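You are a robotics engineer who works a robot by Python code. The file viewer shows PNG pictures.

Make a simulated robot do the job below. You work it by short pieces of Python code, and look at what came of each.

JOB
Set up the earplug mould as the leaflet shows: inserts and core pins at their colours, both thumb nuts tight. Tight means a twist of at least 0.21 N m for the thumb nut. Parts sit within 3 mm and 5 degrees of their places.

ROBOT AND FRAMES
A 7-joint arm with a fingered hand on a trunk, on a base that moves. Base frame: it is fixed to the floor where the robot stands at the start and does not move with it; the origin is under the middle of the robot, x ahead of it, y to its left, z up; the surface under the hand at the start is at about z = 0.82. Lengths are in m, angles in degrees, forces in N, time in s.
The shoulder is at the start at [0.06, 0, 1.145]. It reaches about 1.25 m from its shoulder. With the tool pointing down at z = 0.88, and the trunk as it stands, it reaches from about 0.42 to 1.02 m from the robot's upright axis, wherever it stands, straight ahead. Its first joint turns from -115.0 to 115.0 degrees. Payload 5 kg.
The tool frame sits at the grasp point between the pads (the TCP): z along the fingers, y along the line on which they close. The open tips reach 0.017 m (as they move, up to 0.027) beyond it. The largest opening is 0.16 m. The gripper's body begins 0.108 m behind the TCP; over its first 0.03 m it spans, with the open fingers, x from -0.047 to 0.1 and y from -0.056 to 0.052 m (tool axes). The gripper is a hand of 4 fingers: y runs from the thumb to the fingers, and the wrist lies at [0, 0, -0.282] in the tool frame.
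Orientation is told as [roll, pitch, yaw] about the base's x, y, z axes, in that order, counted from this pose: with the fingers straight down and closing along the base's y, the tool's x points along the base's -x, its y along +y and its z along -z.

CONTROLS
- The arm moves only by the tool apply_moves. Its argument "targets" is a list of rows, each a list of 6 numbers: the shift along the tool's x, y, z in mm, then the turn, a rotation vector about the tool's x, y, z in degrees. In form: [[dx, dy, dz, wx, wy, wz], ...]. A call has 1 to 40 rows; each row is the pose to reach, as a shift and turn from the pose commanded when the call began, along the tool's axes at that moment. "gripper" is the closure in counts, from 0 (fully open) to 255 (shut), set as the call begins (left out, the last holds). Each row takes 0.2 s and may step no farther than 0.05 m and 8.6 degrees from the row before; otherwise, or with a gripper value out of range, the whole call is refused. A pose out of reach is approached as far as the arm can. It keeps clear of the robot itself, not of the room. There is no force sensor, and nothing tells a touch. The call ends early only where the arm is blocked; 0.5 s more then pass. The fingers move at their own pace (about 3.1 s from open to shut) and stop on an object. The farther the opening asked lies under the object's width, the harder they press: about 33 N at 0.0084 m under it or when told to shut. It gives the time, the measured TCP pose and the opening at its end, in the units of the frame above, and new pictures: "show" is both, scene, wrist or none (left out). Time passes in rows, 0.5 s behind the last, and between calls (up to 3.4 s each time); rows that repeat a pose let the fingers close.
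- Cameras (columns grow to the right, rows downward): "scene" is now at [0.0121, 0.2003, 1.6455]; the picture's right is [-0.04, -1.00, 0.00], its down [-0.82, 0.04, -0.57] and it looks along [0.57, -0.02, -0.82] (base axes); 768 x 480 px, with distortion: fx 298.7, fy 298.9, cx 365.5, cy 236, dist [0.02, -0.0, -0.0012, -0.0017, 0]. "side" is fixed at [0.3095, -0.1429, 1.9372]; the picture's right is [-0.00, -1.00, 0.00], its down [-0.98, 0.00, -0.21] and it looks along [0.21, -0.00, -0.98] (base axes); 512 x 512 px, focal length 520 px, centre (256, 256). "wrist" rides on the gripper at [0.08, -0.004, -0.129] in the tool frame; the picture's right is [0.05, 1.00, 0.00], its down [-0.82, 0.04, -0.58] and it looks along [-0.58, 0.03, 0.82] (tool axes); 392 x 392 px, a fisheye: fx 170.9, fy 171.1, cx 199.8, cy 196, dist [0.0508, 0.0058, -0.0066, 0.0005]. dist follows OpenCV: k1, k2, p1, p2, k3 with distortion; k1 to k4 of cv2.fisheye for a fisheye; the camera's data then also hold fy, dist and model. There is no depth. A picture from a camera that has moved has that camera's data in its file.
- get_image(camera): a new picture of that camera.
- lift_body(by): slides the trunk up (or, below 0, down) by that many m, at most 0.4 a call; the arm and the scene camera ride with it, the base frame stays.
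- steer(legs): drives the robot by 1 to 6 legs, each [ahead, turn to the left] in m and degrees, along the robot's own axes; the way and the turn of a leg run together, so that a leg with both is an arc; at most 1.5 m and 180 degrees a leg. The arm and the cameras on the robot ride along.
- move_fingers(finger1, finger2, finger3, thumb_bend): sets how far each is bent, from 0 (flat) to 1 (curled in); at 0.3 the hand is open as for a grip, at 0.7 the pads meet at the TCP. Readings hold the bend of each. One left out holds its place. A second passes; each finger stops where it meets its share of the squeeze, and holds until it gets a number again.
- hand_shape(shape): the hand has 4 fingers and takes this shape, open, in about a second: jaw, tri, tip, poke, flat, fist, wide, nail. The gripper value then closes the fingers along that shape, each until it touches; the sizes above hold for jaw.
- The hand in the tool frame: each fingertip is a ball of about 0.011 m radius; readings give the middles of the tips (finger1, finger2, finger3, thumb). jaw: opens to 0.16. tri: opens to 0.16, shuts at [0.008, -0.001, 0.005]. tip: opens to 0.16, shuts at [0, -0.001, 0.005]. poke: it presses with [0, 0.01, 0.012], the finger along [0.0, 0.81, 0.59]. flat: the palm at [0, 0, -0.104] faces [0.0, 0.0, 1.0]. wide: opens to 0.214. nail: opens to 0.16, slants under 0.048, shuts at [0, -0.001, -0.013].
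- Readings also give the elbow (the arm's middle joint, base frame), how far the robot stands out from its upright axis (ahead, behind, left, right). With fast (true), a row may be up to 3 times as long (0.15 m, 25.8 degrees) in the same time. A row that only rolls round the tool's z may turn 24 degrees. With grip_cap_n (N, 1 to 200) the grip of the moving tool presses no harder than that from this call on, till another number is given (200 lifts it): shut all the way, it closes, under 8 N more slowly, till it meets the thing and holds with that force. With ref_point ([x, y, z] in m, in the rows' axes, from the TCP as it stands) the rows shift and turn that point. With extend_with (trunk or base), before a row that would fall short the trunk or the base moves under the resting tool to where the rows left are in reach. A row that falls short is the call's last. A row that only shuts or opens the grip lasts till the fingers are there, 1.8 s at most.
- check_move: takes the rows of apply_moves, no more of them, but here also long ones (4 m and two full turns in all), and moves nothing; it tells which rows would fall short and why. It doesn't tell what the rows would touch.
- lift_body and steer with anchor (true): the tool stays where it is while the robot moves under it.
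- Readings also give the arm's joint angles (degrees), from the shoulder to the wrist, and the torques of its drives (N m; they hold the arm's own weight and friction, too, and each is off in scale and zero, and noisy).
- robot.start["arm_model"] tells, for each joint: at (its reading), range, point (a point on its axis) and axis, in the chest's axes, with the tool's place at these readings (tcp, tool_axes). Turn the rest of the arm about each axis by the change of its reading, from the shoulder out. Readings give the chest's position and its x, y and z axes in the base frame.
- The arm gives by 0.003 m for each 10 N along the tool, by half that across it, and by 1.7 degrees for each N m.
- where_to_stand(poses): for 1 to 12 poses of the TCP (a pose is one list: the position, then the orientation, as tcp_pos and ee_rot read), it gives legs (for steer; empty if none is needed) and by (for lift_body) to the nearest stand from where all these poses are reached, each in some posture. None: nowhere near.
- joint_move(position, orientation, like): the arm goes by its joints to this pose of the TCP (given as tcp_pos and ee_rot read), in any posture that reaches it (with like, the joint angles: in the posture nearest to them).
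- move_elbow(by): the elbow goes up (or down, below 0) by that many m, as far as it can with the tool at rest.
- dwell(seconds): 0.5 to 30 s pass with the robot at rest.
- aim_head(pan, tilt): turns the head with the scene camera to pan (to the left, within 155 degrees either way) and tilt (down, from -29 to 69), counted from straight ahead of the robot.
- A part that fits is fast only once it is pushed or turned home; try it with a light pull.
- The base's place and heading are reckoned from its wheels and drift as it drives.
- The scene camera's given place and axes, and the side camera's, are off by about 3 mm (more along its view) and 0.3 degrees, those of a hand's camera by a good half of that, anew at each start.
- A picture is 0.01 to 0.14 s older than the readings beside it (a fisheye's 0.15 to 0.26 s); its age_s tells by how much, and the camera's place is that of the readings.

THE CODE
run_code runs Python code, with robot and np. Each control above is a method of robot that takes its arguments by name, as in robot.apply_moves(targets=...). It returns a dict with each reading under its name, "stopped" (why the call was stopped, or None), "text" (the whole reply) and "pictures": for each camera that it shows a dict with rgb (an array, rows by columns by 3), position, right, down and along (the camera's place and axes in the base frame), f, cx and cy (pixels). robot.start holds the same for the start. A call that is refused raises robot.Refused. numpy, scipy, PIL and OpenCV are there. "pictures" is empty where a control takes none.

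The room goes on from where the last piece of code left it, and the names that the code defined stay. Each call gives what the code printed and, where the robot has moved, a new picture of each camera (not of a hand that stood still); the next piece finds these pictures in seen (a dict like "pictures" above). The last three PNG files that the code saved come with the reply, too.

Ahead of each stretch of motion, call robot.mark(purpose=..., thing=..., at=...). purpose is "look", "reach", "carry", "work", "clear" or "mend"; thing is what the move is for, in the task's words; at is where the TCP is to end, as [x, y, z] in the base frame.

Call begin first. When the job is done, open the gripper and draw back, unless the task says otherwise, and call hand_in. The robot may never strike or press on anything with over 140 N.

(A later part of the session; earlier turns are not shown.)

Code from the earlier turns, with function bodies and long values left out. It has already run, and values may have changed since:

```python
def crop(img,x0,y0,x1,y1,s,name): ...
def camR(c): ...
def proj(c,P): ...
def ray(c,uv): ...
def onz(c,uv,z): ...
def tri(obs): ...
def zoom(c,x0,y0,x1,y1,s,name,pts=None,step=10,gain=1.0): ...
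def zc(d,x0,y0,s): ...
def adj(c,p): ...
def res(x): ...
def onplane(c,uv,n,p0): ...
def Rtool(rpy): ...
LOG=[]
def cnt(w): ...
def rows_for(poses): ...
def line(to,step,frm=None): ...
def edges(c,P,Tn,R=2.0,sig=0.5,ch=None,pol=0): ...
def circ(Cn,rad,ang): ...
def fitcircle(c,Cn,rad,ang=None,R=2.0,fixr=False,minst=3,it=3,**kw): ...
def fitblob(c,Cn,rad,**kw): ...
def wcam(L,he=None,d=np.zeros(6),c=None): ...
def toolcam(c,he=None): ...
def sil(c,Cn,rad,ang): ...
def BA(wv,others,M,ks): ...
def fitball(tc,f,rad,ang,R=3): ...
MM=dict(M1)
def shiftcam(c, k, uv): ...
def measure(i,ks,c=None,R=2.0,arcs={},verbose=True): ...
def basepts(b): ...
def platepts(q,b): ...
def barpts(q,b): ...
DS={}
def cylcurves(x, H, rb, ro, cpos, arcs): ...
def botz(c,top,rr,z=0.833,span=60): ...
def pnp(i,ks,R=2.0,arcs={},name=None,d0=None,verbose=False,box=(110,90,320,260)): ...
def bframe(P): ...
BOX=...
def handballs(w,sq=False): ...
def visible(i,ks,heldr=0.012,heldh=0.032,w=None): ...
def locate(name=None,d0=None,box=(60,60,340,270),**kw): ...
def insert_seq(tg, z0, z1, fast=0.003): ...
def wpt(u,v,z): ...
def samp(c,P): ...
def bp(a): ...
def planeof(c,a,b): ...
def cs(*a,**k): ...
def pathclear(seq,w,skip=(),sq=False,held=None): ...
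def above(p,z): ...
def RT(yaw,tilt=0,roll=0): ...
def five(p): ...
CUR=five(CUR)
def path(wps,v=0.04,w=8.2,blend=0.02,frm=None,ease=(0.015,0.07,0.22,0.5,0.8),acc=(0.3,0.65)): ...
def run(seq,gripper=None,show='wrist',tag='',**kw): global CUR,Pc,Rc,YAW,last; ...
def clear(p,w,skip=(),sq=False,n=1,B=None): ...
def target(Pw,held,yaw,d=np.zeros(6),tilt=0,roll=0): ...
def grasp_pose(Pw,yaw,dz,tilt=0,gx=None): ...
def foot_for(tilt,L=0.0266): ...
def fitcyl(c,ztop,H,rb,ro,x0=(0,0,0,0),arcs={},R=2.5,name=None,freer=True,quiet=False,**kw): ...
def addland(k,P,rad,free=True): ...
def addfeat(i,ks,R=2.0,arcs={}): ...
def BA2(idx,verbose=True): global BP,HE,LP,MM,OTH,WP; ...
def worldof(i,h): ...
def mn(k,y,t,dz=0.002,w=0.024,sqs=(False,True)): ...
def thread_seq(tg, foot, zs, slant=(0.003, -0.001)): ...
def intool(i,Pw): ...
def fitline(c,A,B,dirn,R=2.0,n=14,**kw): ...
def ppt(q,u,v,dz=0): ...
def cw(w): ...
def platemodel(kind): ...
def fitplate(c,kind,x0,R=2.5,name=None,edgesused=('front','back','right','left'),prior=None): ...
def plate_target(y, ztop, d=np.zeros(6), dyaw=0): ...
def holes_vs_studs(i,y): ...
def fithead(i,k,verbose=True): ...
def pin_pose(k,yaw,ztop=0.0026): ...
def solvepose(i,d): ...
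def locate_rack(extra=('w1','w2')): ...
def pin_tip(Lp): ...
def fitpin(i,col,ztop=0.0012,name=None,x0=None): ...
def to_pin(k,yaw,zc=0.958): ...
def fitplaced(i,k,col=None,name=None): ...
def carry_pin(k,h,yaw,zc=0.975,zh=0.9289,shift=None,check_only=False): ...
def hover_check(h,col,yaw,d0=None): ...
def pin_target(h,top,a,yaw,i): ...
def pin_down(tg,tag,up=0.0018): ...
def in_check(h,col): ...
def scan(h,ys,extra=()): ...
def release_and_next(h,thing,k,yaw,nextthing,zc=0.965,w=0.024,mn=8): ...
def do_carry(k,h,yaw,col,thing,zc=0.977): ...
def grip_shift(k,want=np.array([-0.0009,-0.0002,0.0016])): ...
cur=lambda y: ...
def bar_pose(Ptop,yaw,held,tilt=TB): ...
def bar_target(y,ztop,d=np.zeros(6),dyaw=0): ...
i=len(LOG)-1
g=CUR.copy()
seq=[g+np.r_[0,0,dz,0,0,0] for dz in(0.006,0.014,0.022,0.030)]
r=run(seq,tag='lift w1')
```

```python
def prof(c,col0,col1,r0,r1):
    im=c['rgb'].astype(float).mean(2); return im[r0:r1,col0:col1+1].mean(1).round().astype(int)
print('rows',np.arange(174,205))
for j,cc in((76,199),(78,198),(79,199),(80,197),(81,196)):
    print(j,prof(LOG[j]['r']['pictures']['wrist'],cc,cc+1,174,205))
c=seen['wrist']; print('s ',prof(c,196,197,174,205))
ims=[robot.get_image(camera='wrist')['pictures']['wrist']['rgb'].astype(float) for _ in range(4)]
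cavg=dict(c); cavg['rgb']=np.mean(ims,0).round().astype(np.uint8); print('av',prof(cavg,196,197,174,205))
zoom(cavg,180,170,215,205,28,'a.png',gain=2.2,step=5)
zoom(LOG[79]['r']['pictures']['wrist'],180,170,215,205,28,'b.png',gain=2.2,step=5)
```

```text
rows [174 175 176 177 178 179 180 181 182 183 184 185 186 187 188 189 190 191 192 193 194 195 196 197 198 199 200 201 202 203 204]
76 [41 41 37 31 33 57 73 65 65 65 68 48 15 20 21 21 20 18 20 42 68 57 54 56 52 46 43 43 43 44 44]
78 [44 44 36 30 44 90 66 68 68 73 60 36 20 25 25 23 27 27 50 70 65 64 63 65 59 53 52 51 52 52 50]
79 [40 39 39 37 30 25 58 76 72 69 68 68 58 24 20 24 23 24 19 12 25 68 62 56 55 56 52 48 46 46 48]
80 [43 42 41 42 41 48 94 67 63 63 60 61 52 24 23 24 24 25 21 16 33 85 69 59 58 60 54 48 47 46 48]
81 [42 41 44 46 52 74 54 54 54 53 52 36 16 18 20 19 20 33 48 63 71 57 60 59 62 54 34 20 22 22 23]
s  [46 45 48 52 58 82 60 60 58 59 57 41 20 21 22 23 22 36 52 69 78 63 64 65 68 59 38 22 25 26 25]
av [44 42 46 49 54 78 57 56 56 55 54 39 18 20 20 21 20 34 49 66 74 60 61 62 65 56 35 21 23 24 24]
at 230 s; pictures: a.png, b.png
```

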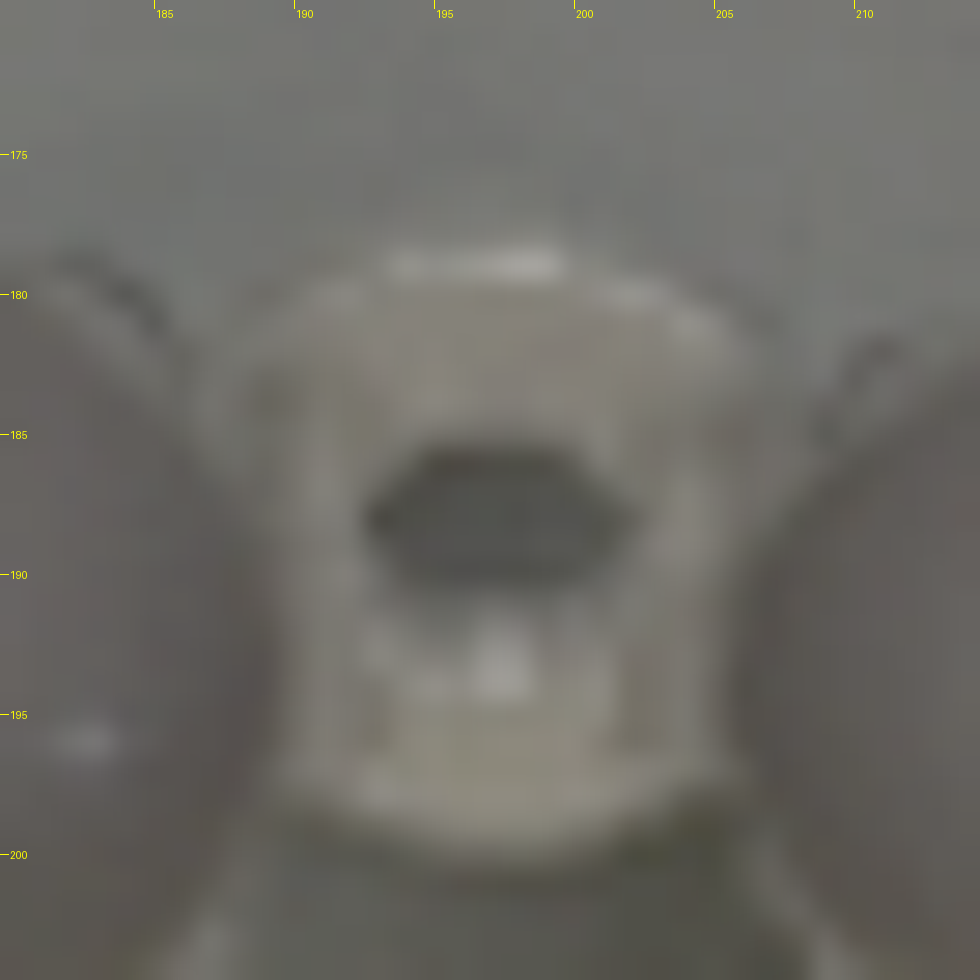

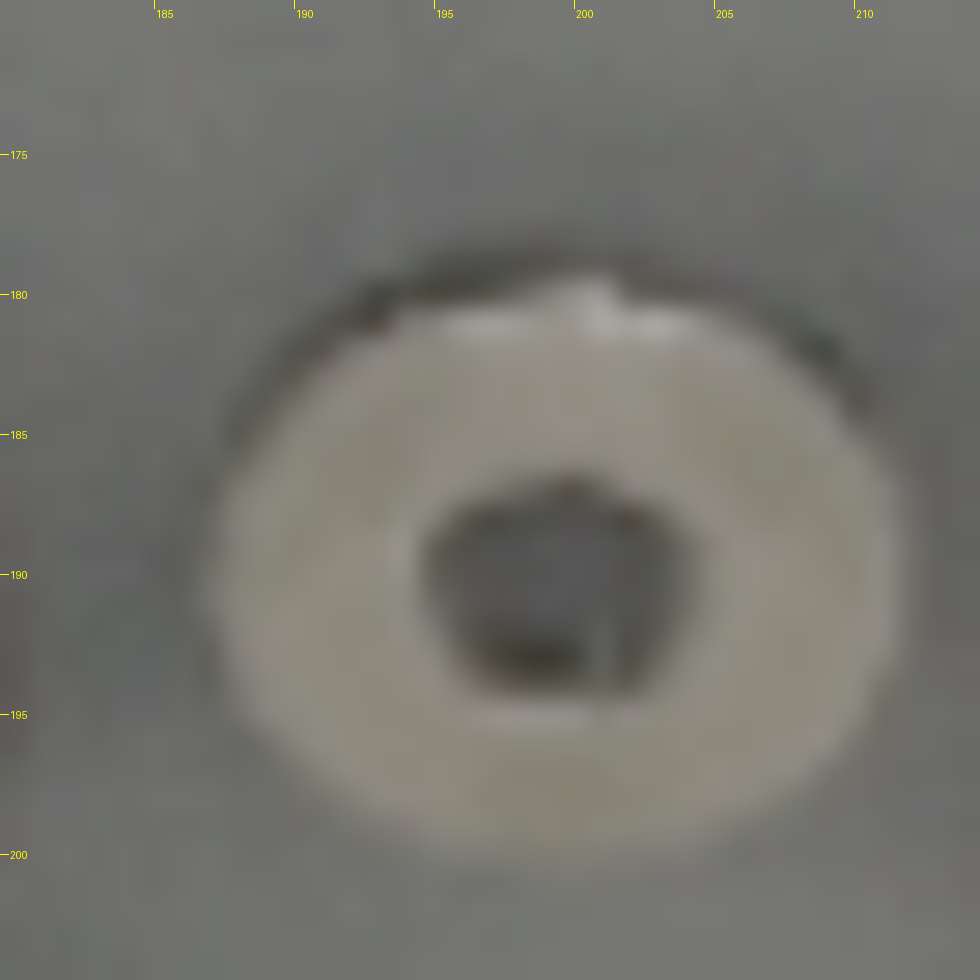

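```python
tc=toolcam(seen['wrist'])
def onplane(tc,uv,z):
    rr=ray(tc,np.array([uv],float))[0]; return tc['position']+rr*(z-tc['position'][2])/rr[2]
print(onplane(toolcam(LOG[79]['r']['pictures']['wrist']),(199.4,190.4),-0.00692)*1e3)
hw=onplane(tc,(197.3,189.3),-0.0062); print(hw*1e3)
TH=0.0035
tg=target(MM['sLt']+[0,0,0.004],hw+[0,0,TH],7,np.array([0.0001,0.0002,0,0,0,0]),tilt=0,roll=0); print(tg)
seq=path([above(CUR,0.935),np.r_[0.60,0.19,0.957,6.5,1,0],above(tg,0.955),tg],v=0.034,blend=[0.04,0.04,0.02])
for s_ in seq: print(s_.round(4),cs(s_,0.012,sq=True,n=2))
```

```text
[-1.1481 -0.1984 -6.92  ]
[-0.6034 -2.0157 -6.2   ]
[0.4913 0.3267 0.9271 7.     0.     0.    ]
[0.7008 0.0648 0.8662 6.     2.     0.    ] 16wall/17mat
[0.7008 0.0648 0.8882 6.     2.     0.    ] 16wall/39mat
[0.697  0.0695 0.921  6.0188 1.9623 0.    ] 19wall/72mat
[0.6799 0.0908 0.9393 6.1037 1.7926 0.    ] 32wall/86rest1
[0.6589 0.1168 0.9441 6.2078 1.5844 0.    ] 47wall/79bar
[0.6379 0.1429 0.9487 6.312  1.3759 0.    ] 63wall/65bar
[0.6169 0.1691 0.9532 6.4161 1.1679 0.    ] 54bar/68plate
[0.5958 0.1954 0.9559 6.5178 0.9644 0.    ] 45bar/62sLt
[0.5747 0.2218 0.9565 6.6163 0.7674 0.    ] 36sLt/38bar
[0.5537 0.2483 0.9561 6.7132 0.5737 0.    ] 23sLt/35bar
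[0.5326 0.2747 0.9558 6.81   0.38   0.    ] 34bar/36sLt
[0.5116 0.3012 0.9554 6.9069 0.1863 0.    ] 17sLt/33bar
[0.495  0.322  0.9522 6.983  0.0341 0.    ] 12sLt/30bar
[0.4913 0.3267 0.9374 7.     0.     0.    ] 2sLt/15bar
[0.4913 0.3267 0.93   7.     0.     0.    ] 0sLt/8bar
[0.4913 0.3267 0.9276 7.     0.     0.    ] 0sLt/5bar
[0.4913 0.3267 0.9271 7.     0.     0.    ] 0sLt/5bar
at 230 s; pictures: none, as the robot has not moved
```

```python
robot.mark(purpose='carry',thing='washer',at=[round(float(x),4) for x in tg[:3]])
r=run(seq,tag='w1 over sL'); print(r['fingertips'])
i=len(LOG)-1
d=pnp(i,['dR','dY','dG','sRt'],verbose=True)
c=wcam(LOG[i],d=d)
foot=np.r_[MM['sLt'][:2],0.9056]
zoom(c,60,80,280,240,7,'a.png',pts=proj(c,[MM[k] for k in('dR','dY','dG','sRt','sLt')]+[foot]),gain=1.5,step=20)
zoom(c,180,160,215,205,22,'b.png',pts=np.vstack([proj(c,[MM['sLt'],foot]),proj(c,circ(MM['sLt'],0.004,np.arange(0,360,30.))[0]),proj(c,circ(foot,0.004,np.arange(0,360,30.))[0])]),gain=1.8,step=5)
print(((worldof(i,hw+[0,0,TH])-MM['sLt'])*1e3).round(2))
```

```text
82 w1 over sL rows 17 t 233.9 cmd [0.4913 0.3267 0.9271 7.     0.     0.    ] err mm [ 1.6 -0.2  0.3] [0.1 0.  0. ] w 0.01 [0.12, 0.73, 0.23, 0.57] 
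[[0.0298, 0.1118, -0.0029], [0.0004, 0.0153, -0.0108], [-0.0297, 0.1003, 0.0014], [0.0, -0.0193, -0.0137]]
82 dR [ 0.1  -0.06] 9.3 0.05 
82 dY [-0.08 -0.  ] 9.4 0.07 
82 dG [-0.04  0.04] 9.2 0.04 
82 sRt [0.03 0.02] 5.8 0.04 
pose 82 [-0.66  0.22  0.63 -0.03 -0.   -0.06] n 4 of 4 rms px 0.05 []
[-0.76  0.02  4.64]
at 234 s; pictures: scene, wrist, side, a.png, b.png
```

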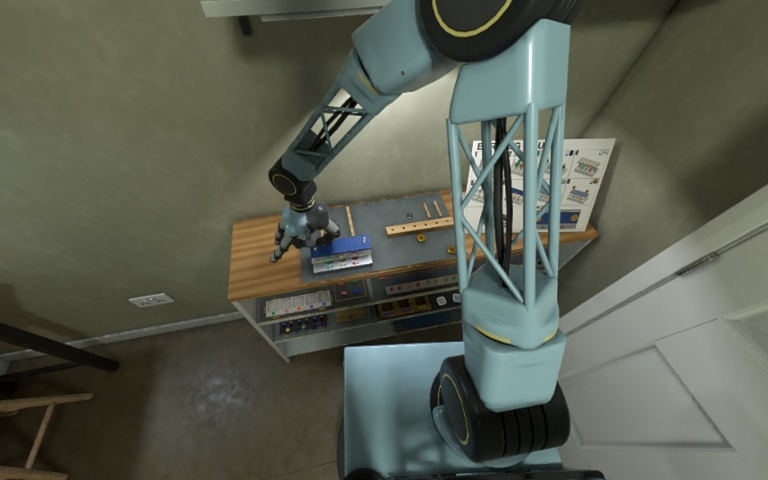

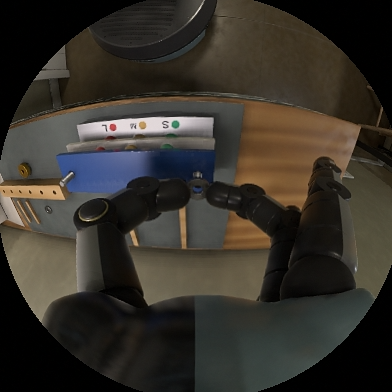

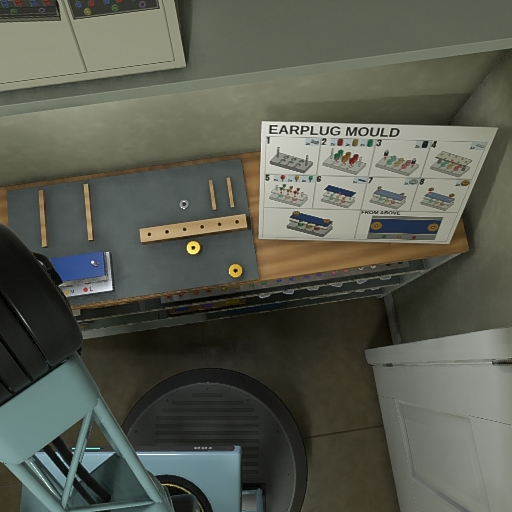

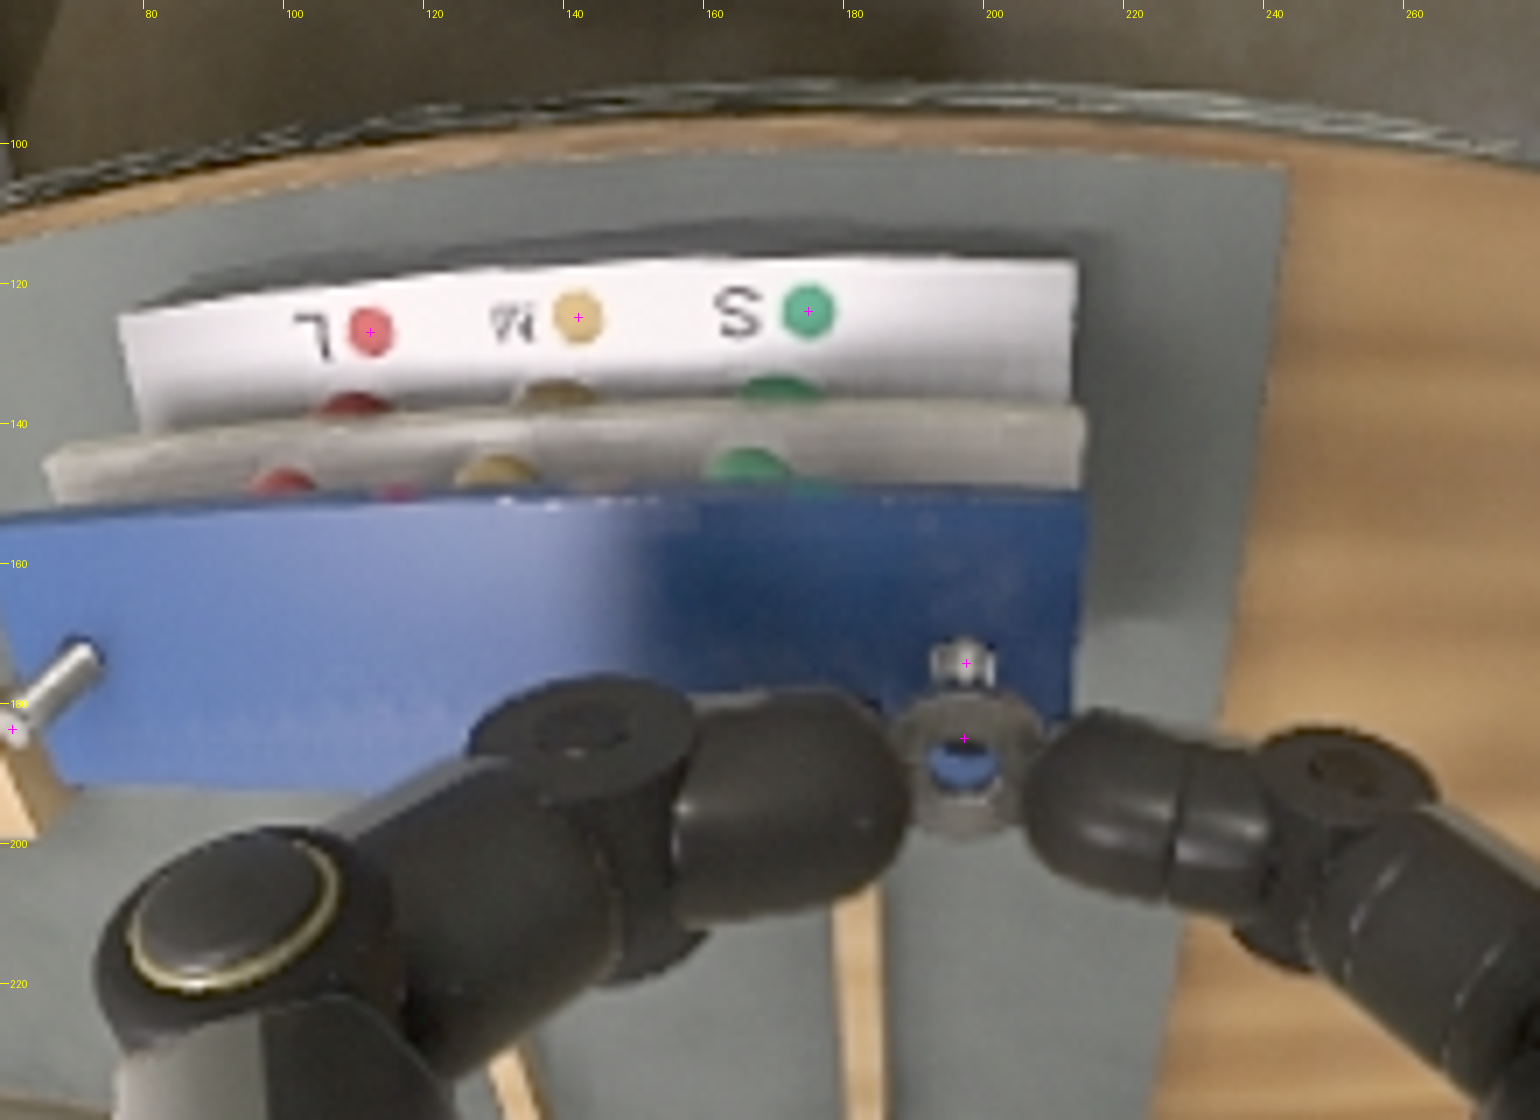

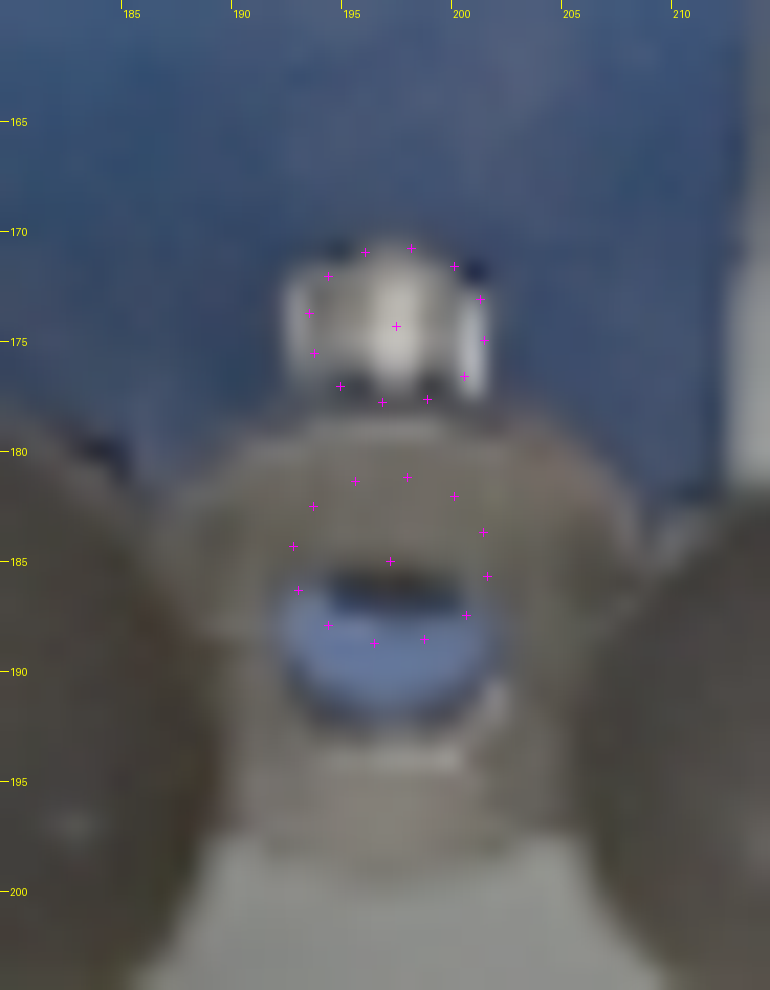

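```python
tg=CUR.copy(); tg[0]+=0.00055; tg[1]-=0.0002
seq=[above(tg,CUR[2]-dz) for dz in(0.0012,0.0028,0.0044,0.006,0.0072)]
r=run(seq,tag='w1 on tip'); print(r['fingertips'])
i=len(LOG)-1
d=pnp(i,['dR','dY','dG','sRt'],d0=DS[82]); c=wcam(LOG[i],d=d)
zoom(c,180,160,215,205,22,'b.png',pts=np.vstack([proj(c,[MM['sLt'],foot]),proj(c,circ(MM['sLt'],0.003,np.arange(0,360,30.))[0])]),gain=1.8,step=5)
print(((worldof(i,hw+[0,0,TH])-MM['sLt'])*1e3).round(2))
```

```text
83 w1 on tip rows 5 t 235.3 cmd [0.4919 0.3265 0.9199 7.     0.     0.    ] err mm [ 1.  -0.1  0.2] [ 0.2 -0.1  0.1] w 0.01 [0.12, 0.73, 0.23, 0.57] 
[[0.0298, 0.1118, -0.0029], [0.0004, 0.0153, -0.0108], [-0.0297, 0.1003, 0.0014], [0.0, -0.0193, -0.0137]]
pose 83 [-0.43  1.01  0.14  0.02  0.    0.04] n 4 of 4 rms px 0.04 []
[ 0.02  0.61 -3.06]
at 235 s; pictures: scene, wrist, side, b.png
```

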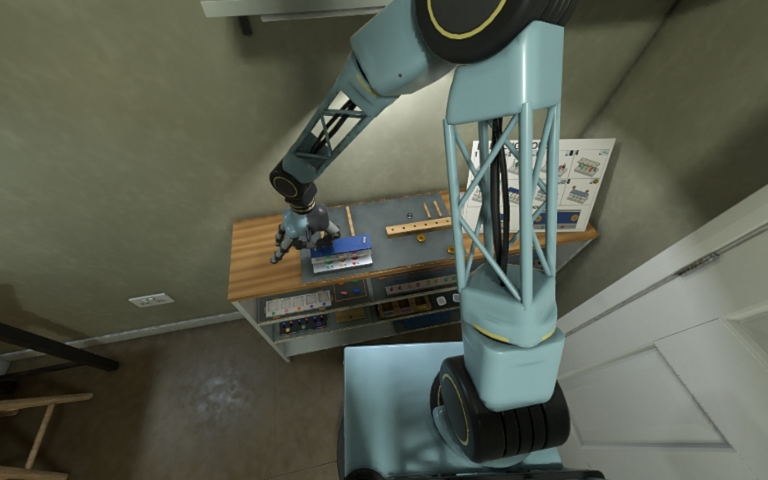

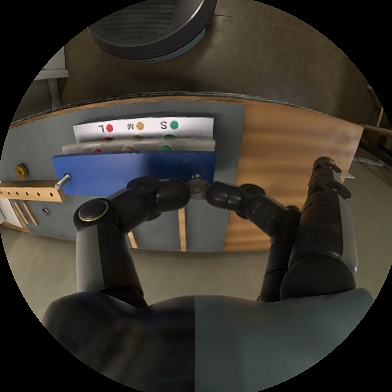

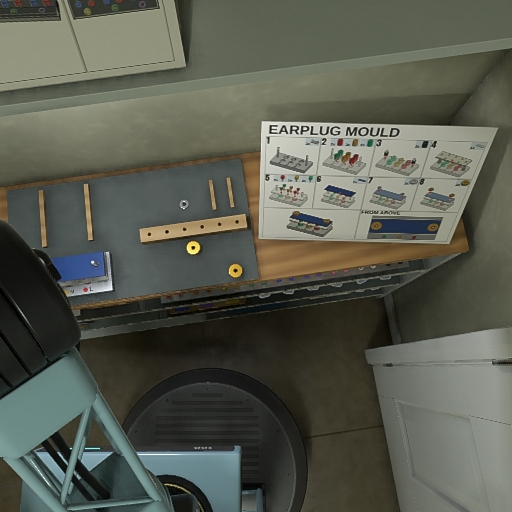

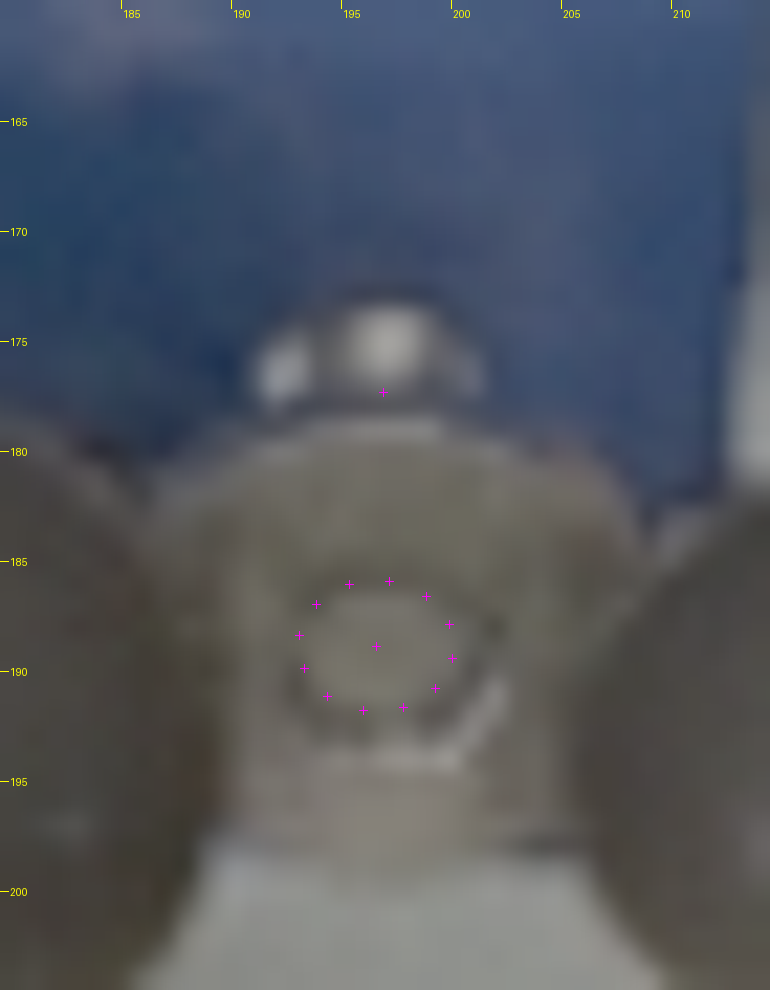

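```python
tg=CUR.copy(); tg[1]-=0.00045
seq=[above(tg,CUR[2]-dz) for dz in(0.0015,0.004,0.0075,0.011,0.0138,0.0152,0.0156)]
r=run(seq,tag='w1 down'); print(r['fingertips'],r['joint torques'])
i=len(LOG)-1
d=pnp(i,['dR','dY','dG','sRt'],d0=DS[83]); c=wcam(LOG[i],d=d)
zoom(c,175,165,220,215,20,'b.png',pts=np.vstack([proj(c,[MM['sLt'],foot]),proj(c,circ(MM['sLt'],0.003,np.arange(0,360,30.))[0])]),gain=1.8,step=5)
print(((worldof(i,hw+[0,0,TH])-foot)*1e3).round(2))
```

```text
84 w1 down rows 7 t 236.8 cmd [0.4919 0.326  0.9043 7.     0.     0.    ] err mm [1.1 1.1 0.6] [ 0.1 -0.1  0. ] w 0.01 [0.12, 0.73, 0.23, 0.57] 
[[0.0298, 0.1118, -0.0029], [0.0004, 0.0153, -0.0108], [-0.0297, 0.1003, 0.0014], [0.0, -0.0193, -0.0137]] [1.0, -29.24, 7.11, -10.14, 0.18, 0.1, -0.3]
pose 84 [-0.42  0.69  0.94 -0.08  0.01  0.06] n 4 of 4 rms px 0.06 []
[ 0.03 -0.16  2.33]
at 237 s; pictures: scene, wrist, side, b.png
```

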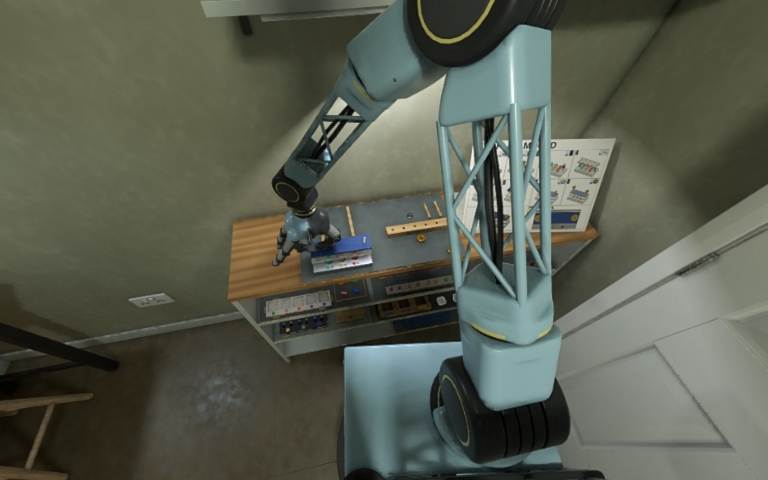

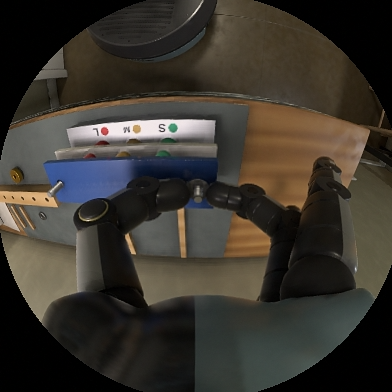

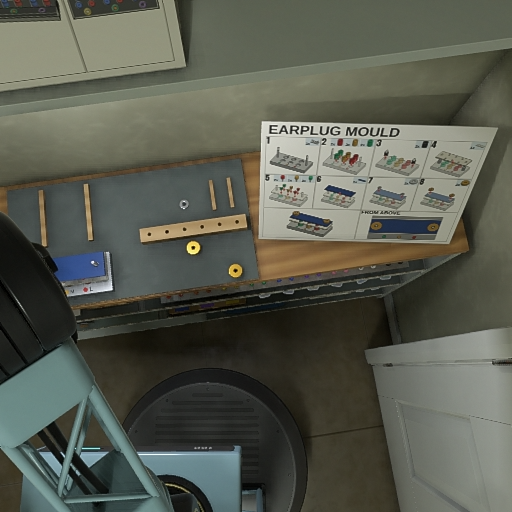

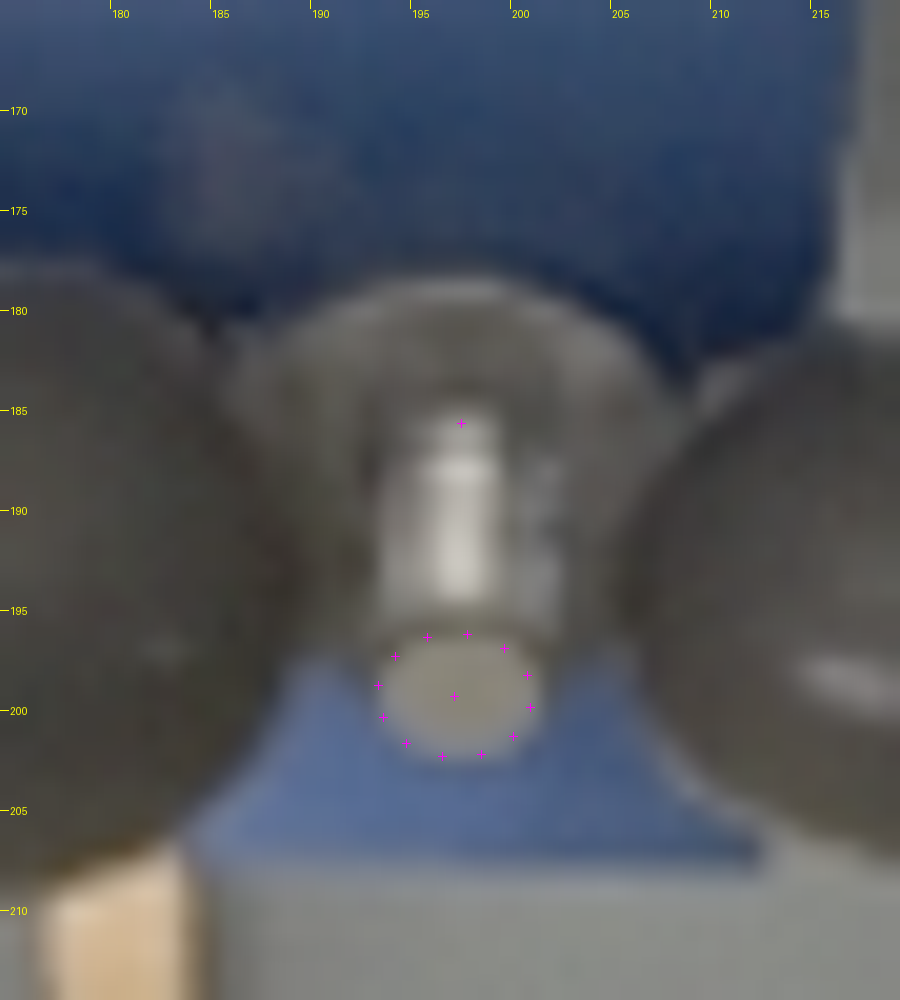

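```python
c=wcam(LOG[79],d=DS[79]); zoom(c,10,100,170,260,9,'a.png',gain=1.6,step=10)
c=wcam(LOG[55],d=DS[55]); zoom(c,180,120,340,260,9,'b.png',gain=1.6,step=10)
c=wcam(LOG[63],d=DS[63]); zoom(c,150,150,290,270,10,'c.png',gain=1.8,step=10)
```

```text
at 237 s; pictures: a.png, b.png, c.png
```

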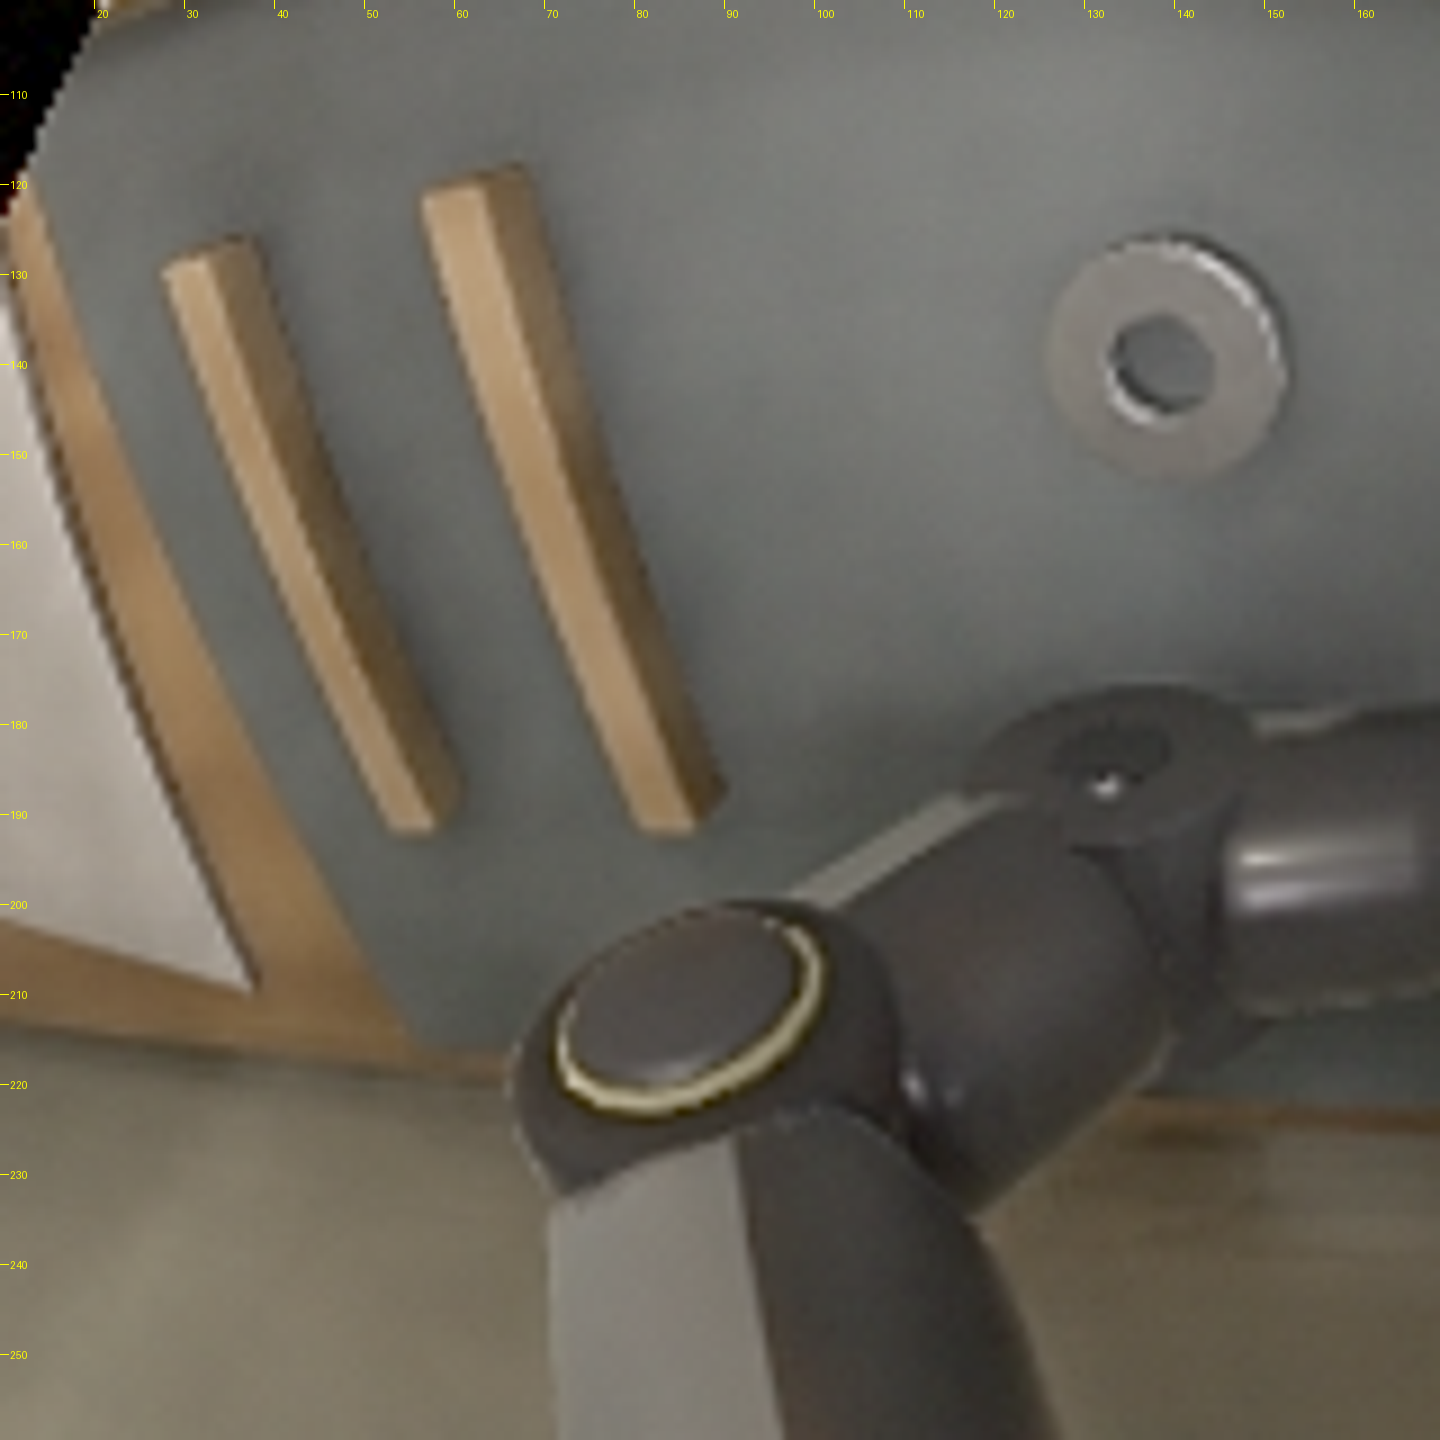

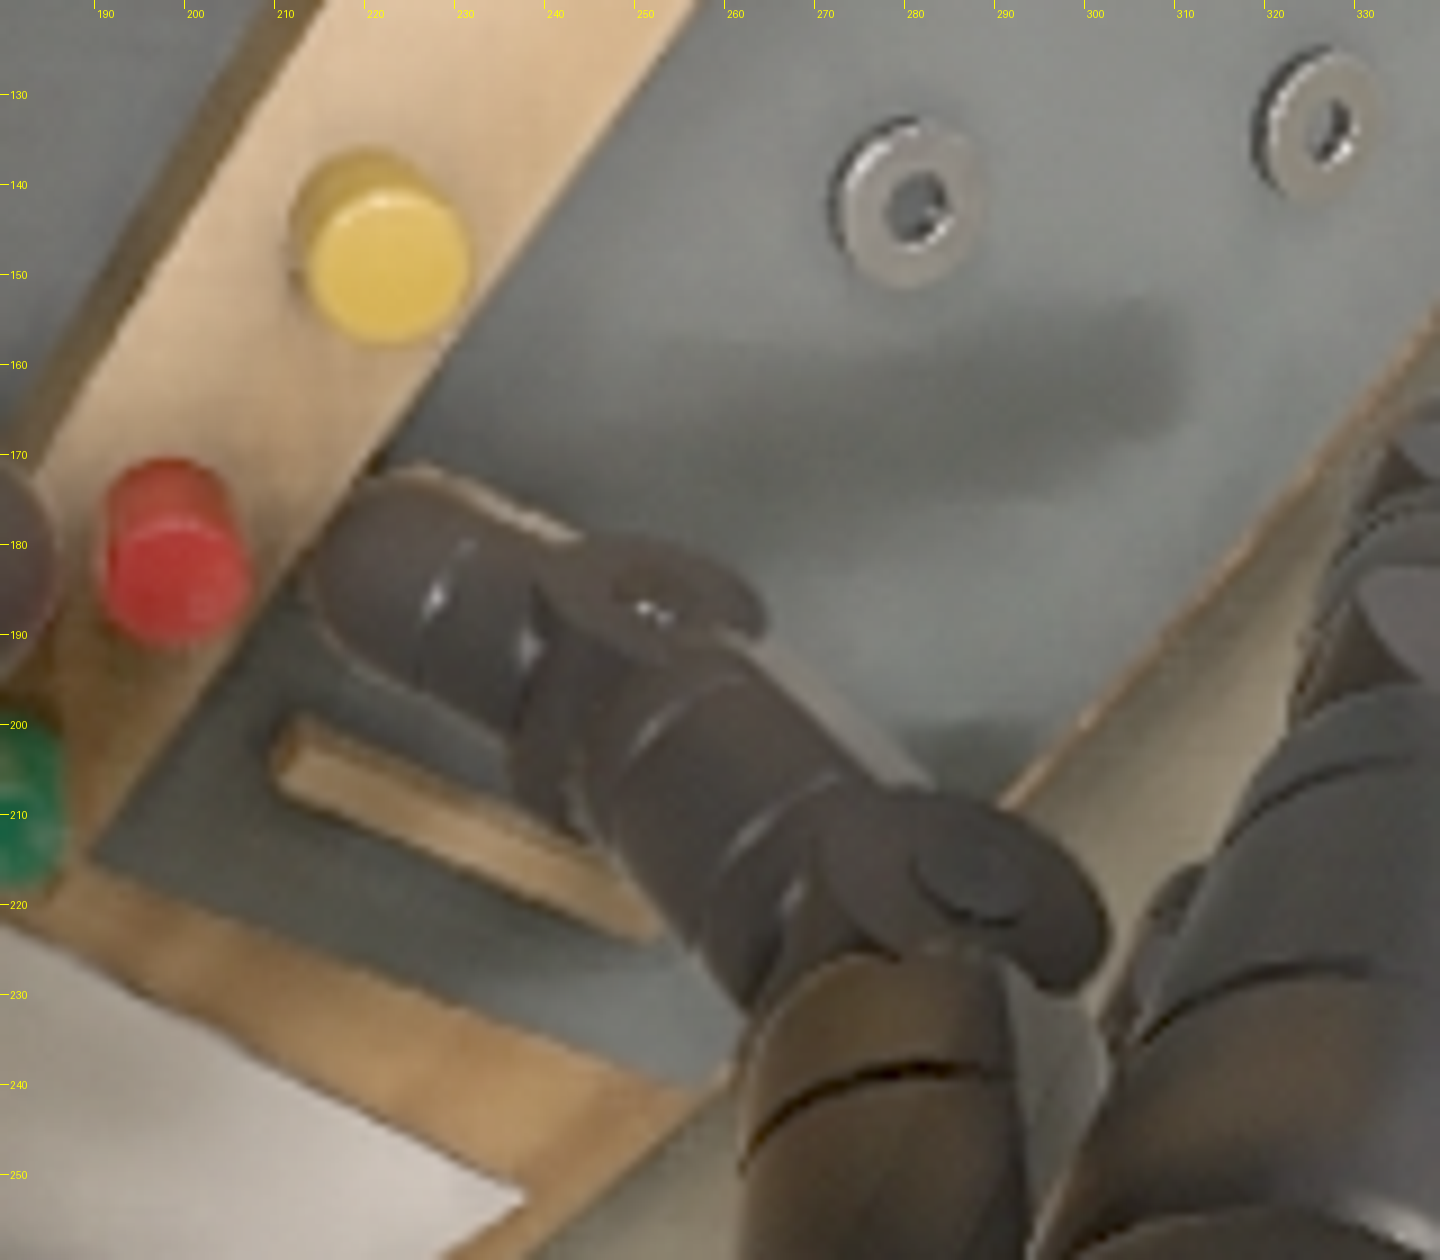

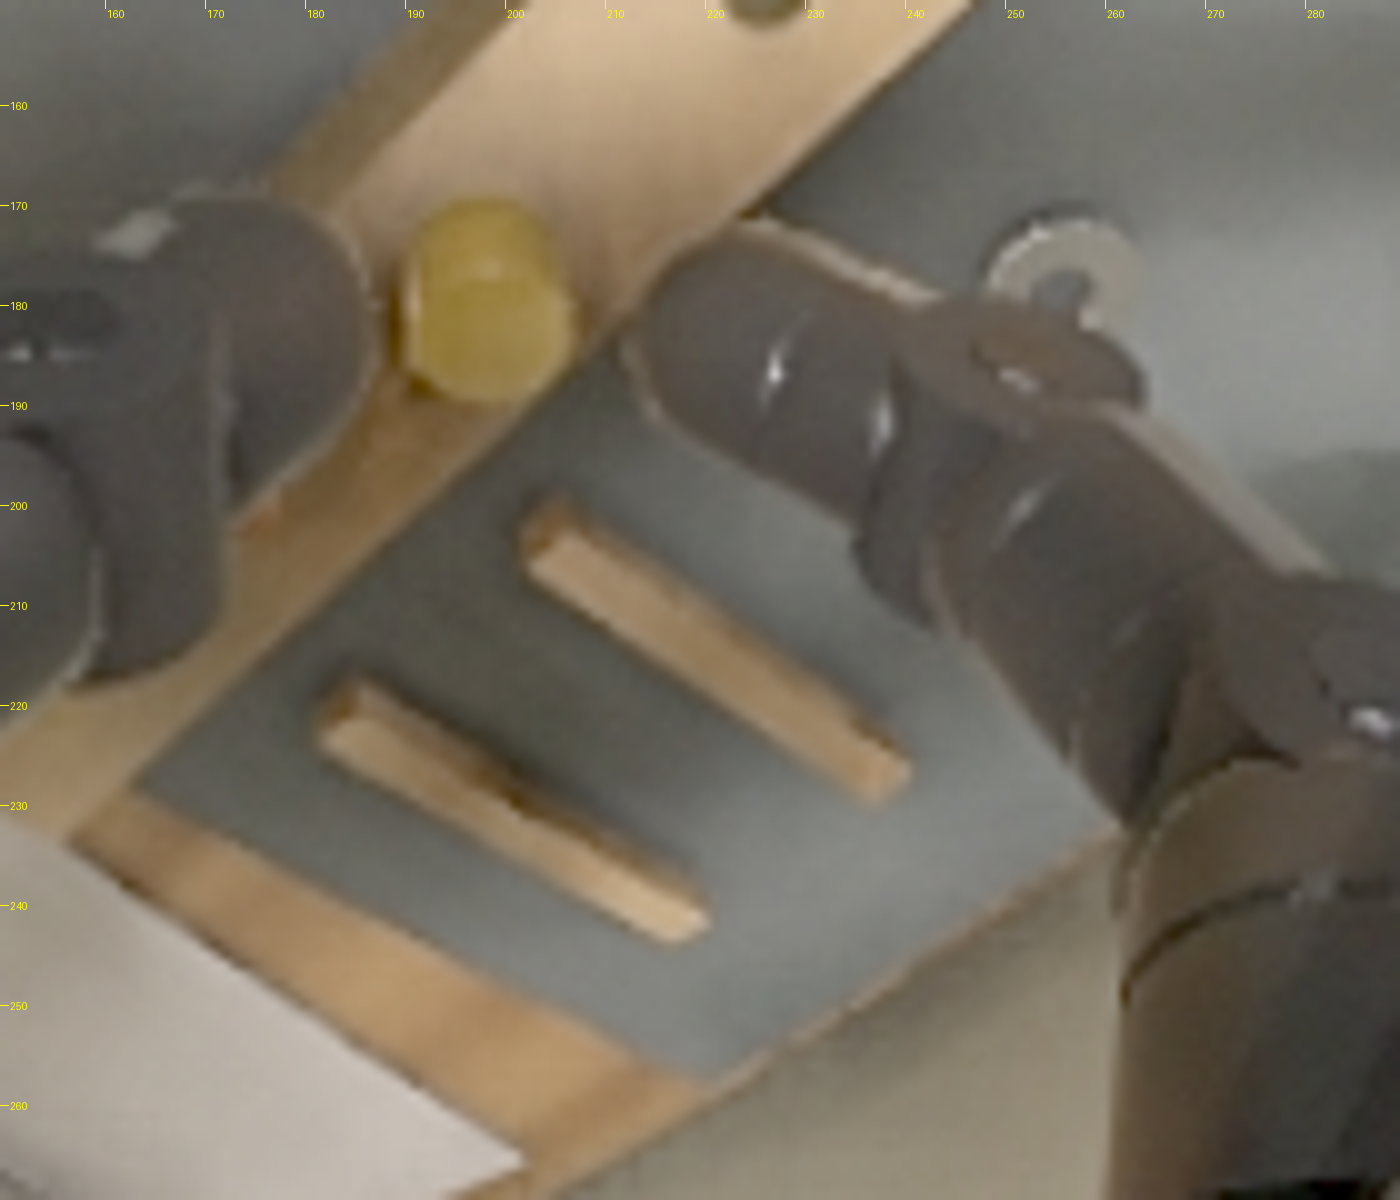

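```python
def tri(obs):
    A=np.zeros((3,3)); b=np.zeros(3)
    for j,uv in obs:
        c=wcam(LOG[j],d=DS[j]); r_=ray(c,np.array([uv],float))[0]; r_=r_/np.linalg.norm(r_); M=np.eye(3)-np.outer(r_,r_); A+=M; b+=M@c['position']
    return np.linalg.solve(A,b)
for nm,obs in dict(front_near_top=[(79,(63.0,120.0)),(63,(206.5,202.7))],rear_near_top=[(79,(86.8,191.5)),(63,(240.5,226.3))],front_near_bot=[(79,(68.0,117.6)),(63,(205.5,198.6))],front_far_top=[(79,(56.3,121.0)),(63,(202.3,206.5))]).items():
    P=tri(obs); print(nm,P.round(4),bframe(P[None]).round(4))
tc=toolcam(LOG[79]['r']['pictures']['wrist'])
def onx(tc,uv,x):
    rr=ray(tc,np.array([uv],float))[0]; return tc['position']+rr*(x-tc['position'][0])/rr[0]
for nm,uv,x in(('DIP disc',(133,183),0.0145),('DIP disc bottom',(135,175.7),0.0145),('DIP disc out',(116.5,187.5),0.0145),('MCP ring',(86,211.5),0.019),('tip',(164.5,194.5),0.0)):
    for dx in(-0.002,0,0.002): print(nm,(onx(tc,uv,x+dx)*1e3).round(1),end=' ')
    print()
print(bframe(MM['w2'][None]))
```

```text
front_near_top [ 0.6493 -0.0509  0.839 ] [[ 0.1002 -0.3208]]
rear_near_top [ 0.7168 -0.041   0.8387] [[ 0.1684 -0.3209]]
front_near_bot [ 0.649  -0.0513  0.8314] [[ 0.0998 -0.3212]]
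front_far_top [ 0.6499 -0.058   0.8397] [[ 0.0997 -0.3279]]
DIP disc [ 12.5 -51.3 -21.3] DIP disc [ 14.5 -49.9 -24.5] DIP disc [ 16.5 -48.4 -27.7] 
DIP disc bottom [ 12.5 -53.4  -9.9] DIP disc bottom [ 14.5 -51.9 -13.5] DIP disc bottom [ 16.5 -50.5 -17.1] 
DIP disc out [ 12.5 -62.2 -28.3] DIP disc out [ 14.5 -60.5 -31.3] DIP disc out [ 16.5 -58.7 -34.3] 
MCP ring [ 17.  -67.9 -61.7] MCP ring [ 19.  -65.8 -63.9] MCP ring [ 21.  -63.7 -66. ] 
tip [ -2.  -28.9 -14. ] tip [  0.  -28.2 -16.8] tip [  2.  -27.6 -19.7] 
[[ 0.1238 -0.2597]]
at 237 s; pictures: none, as the robot has not moved
```

```python
BOX['sticks']=[0.100,0.169,-0.372,-0.321,0.839]
gw=target([MM['w2'][0],MM['w2'][1],0.8263],np.array([-0.0010,-0.0006,0.0]),8,np.array([0.0001,0,0,0,0,0]),tilt=0,roll=0); print(gw)
lift=[above(CUR,z) for z in(0.912,0.928)]
seq=lift+path([above(CUR,0.958),np.r_[0.60,0.13,0.950,7.6,0,0],above(gw,0.895),above(gw,0.832)],frm=lift[-1],v=0.038,blend=[0.02,0.05,0.035],acc=(0.6,0.9),ease=(0.12,0.25,0.5,0.8))+[above(gw,0.8285),above(gw,0.8268),gw]
for s_ in seq: print(s_.round(4),cs(s_+np.r_[0,0,0.014,0,0,0],0.025,n=2,skip=('mat',)))
```

```text
[0.6625 0.0135 0.8263 8.     0.     0.    ]
[0.4919 0.326  0.912  7.     0.     0.    ] 4bar/7sLt
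[0.4919 0.326  0.928  7.     0.     0.    ] 11sLt/20bar
[0.4926 0.3248 0.9497 7.0037 0.     0.    ] 26sLt/42bar
[0.5071 0.2983 0.9569 7.0847 0.     0.    ] 29sLt/48bar
[0.5248 0.2663 0.9556 7.1827 0.     0.    ] 46sLt/47bar
[0.5425 0.2343 0.9543 7.2806 0.     0.    ] 43sRt/47bar
[0.5601 0.2023 0.953  7.3786 0.     0.    ] 46sRt/48sLt
[0.5777 0.1703 0.9516 7.4766 0.     0.    ] 55bar/57sRt
[0.5952 0.1385 0.9474 7.5765 0.     0.    ] 60bar/71sRt
[0.6121 0.1074 0.9384 7.6784 0.     0.    ] 59bar/68sRt
[0.6282 0.0774 0.9252 7.7807 0.     0.    ] 55bar/61sRt
[0.6442 0.0476 0.9111 7.8828 0.     0.    ] 55bar/60rack
[0.6584 0.0211 0.8912 7.9737 0.     0.    ] 50rack/54wall
[0.6625 0.0135 0.8638 8.     0.     0.    ] 37rack/38sticks
[0.6625 0.0135 0.8455 8.     0.     0.    ] 25rack/25sticks
[0.6625 0.0135 0.8364 8.     0.     0.    ] 19sticks/20rack
[0.6625 0.0135 0.832  8.     0.     0.    ] 16sticks/17rack
[0.6625 0.0135 0.8285 8.     0.     0.    ] 14sticks/16rack
[0.6625 0.0135 0.8268 8.     0.     0.    ] 13sticks/15rack
[0.6625 0.0135 0.8263 8.     0.     0.    ] 13sticks/15rack
at 237 s; pictures: none, as the robot has not moved
```

```python
robot.mark(purpose='clear',thing='washer',at=[round(float(x),4) for x in CUR[:3]])
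r=run([CUR.copy()],gripper=cnt(0.025),tag='free w1')
zoom(r['pictures']['wrist'],170,160,230,215,16,'b.png',gain=1.8,step=5)
robot.mark(purpose='reach',thing='washer',at=[round(float(x),4) for x in gw[:3]])
r=run(seq,tag='at w2'); print(r['fingertips'],r['joint torques'])
i=len(LOG)-1
d=pnp(i,['w2'],d0=np.array([0,0,0.0015,0,0,0]),verbose=True); print('washer in tool',(intool(i,MM['w2'])*1e3).round(2))
zoom(r['pictures']['wrist'],90,140,260,230,9,'a.png',gain=2.0,step=10)
```

```text
85 free w1 rows 1 t 238.4 cmd [0.4919 0.326  0.9043 7.     0.     0.    ] err mm [1.  1.1 0.5] [ 0.1 -0.1  0.1] w 0.0247 [0.06, 0.69, 0.01, 0.54] 
86 at w2 rows 20 t 242.9 cmd [0.6625 0.0135 0.8263 8.     0.     0.    ] err mm [0.7 1.6 3.1] [-0.1  0.1  0.2] w 0.0256 [0.03, 0.69, 0.02, 0.54] 
[[0.0299, 0.1213, -0.0122], [0.0002, 0.0221, -0.0118], [-0.0296, 0.1248, -0.0148], [0.0004, -0.0257, -0.0141]] [-0.23, -33.59, 6.66, -8.0, 0.07, 0.01, -0.18]
86 w2 [-0.02 -0.01] 20.8 0.09 
pose 86 [ 0.2   1.18  0.44 -0.01  0.    0.  ] n 1 of 1 rms px 0.0 []
washer in tool [-0.73 -1.76 -8.88]
at 243 s; pictures: scene, wrist, side, b.png, a.png
```

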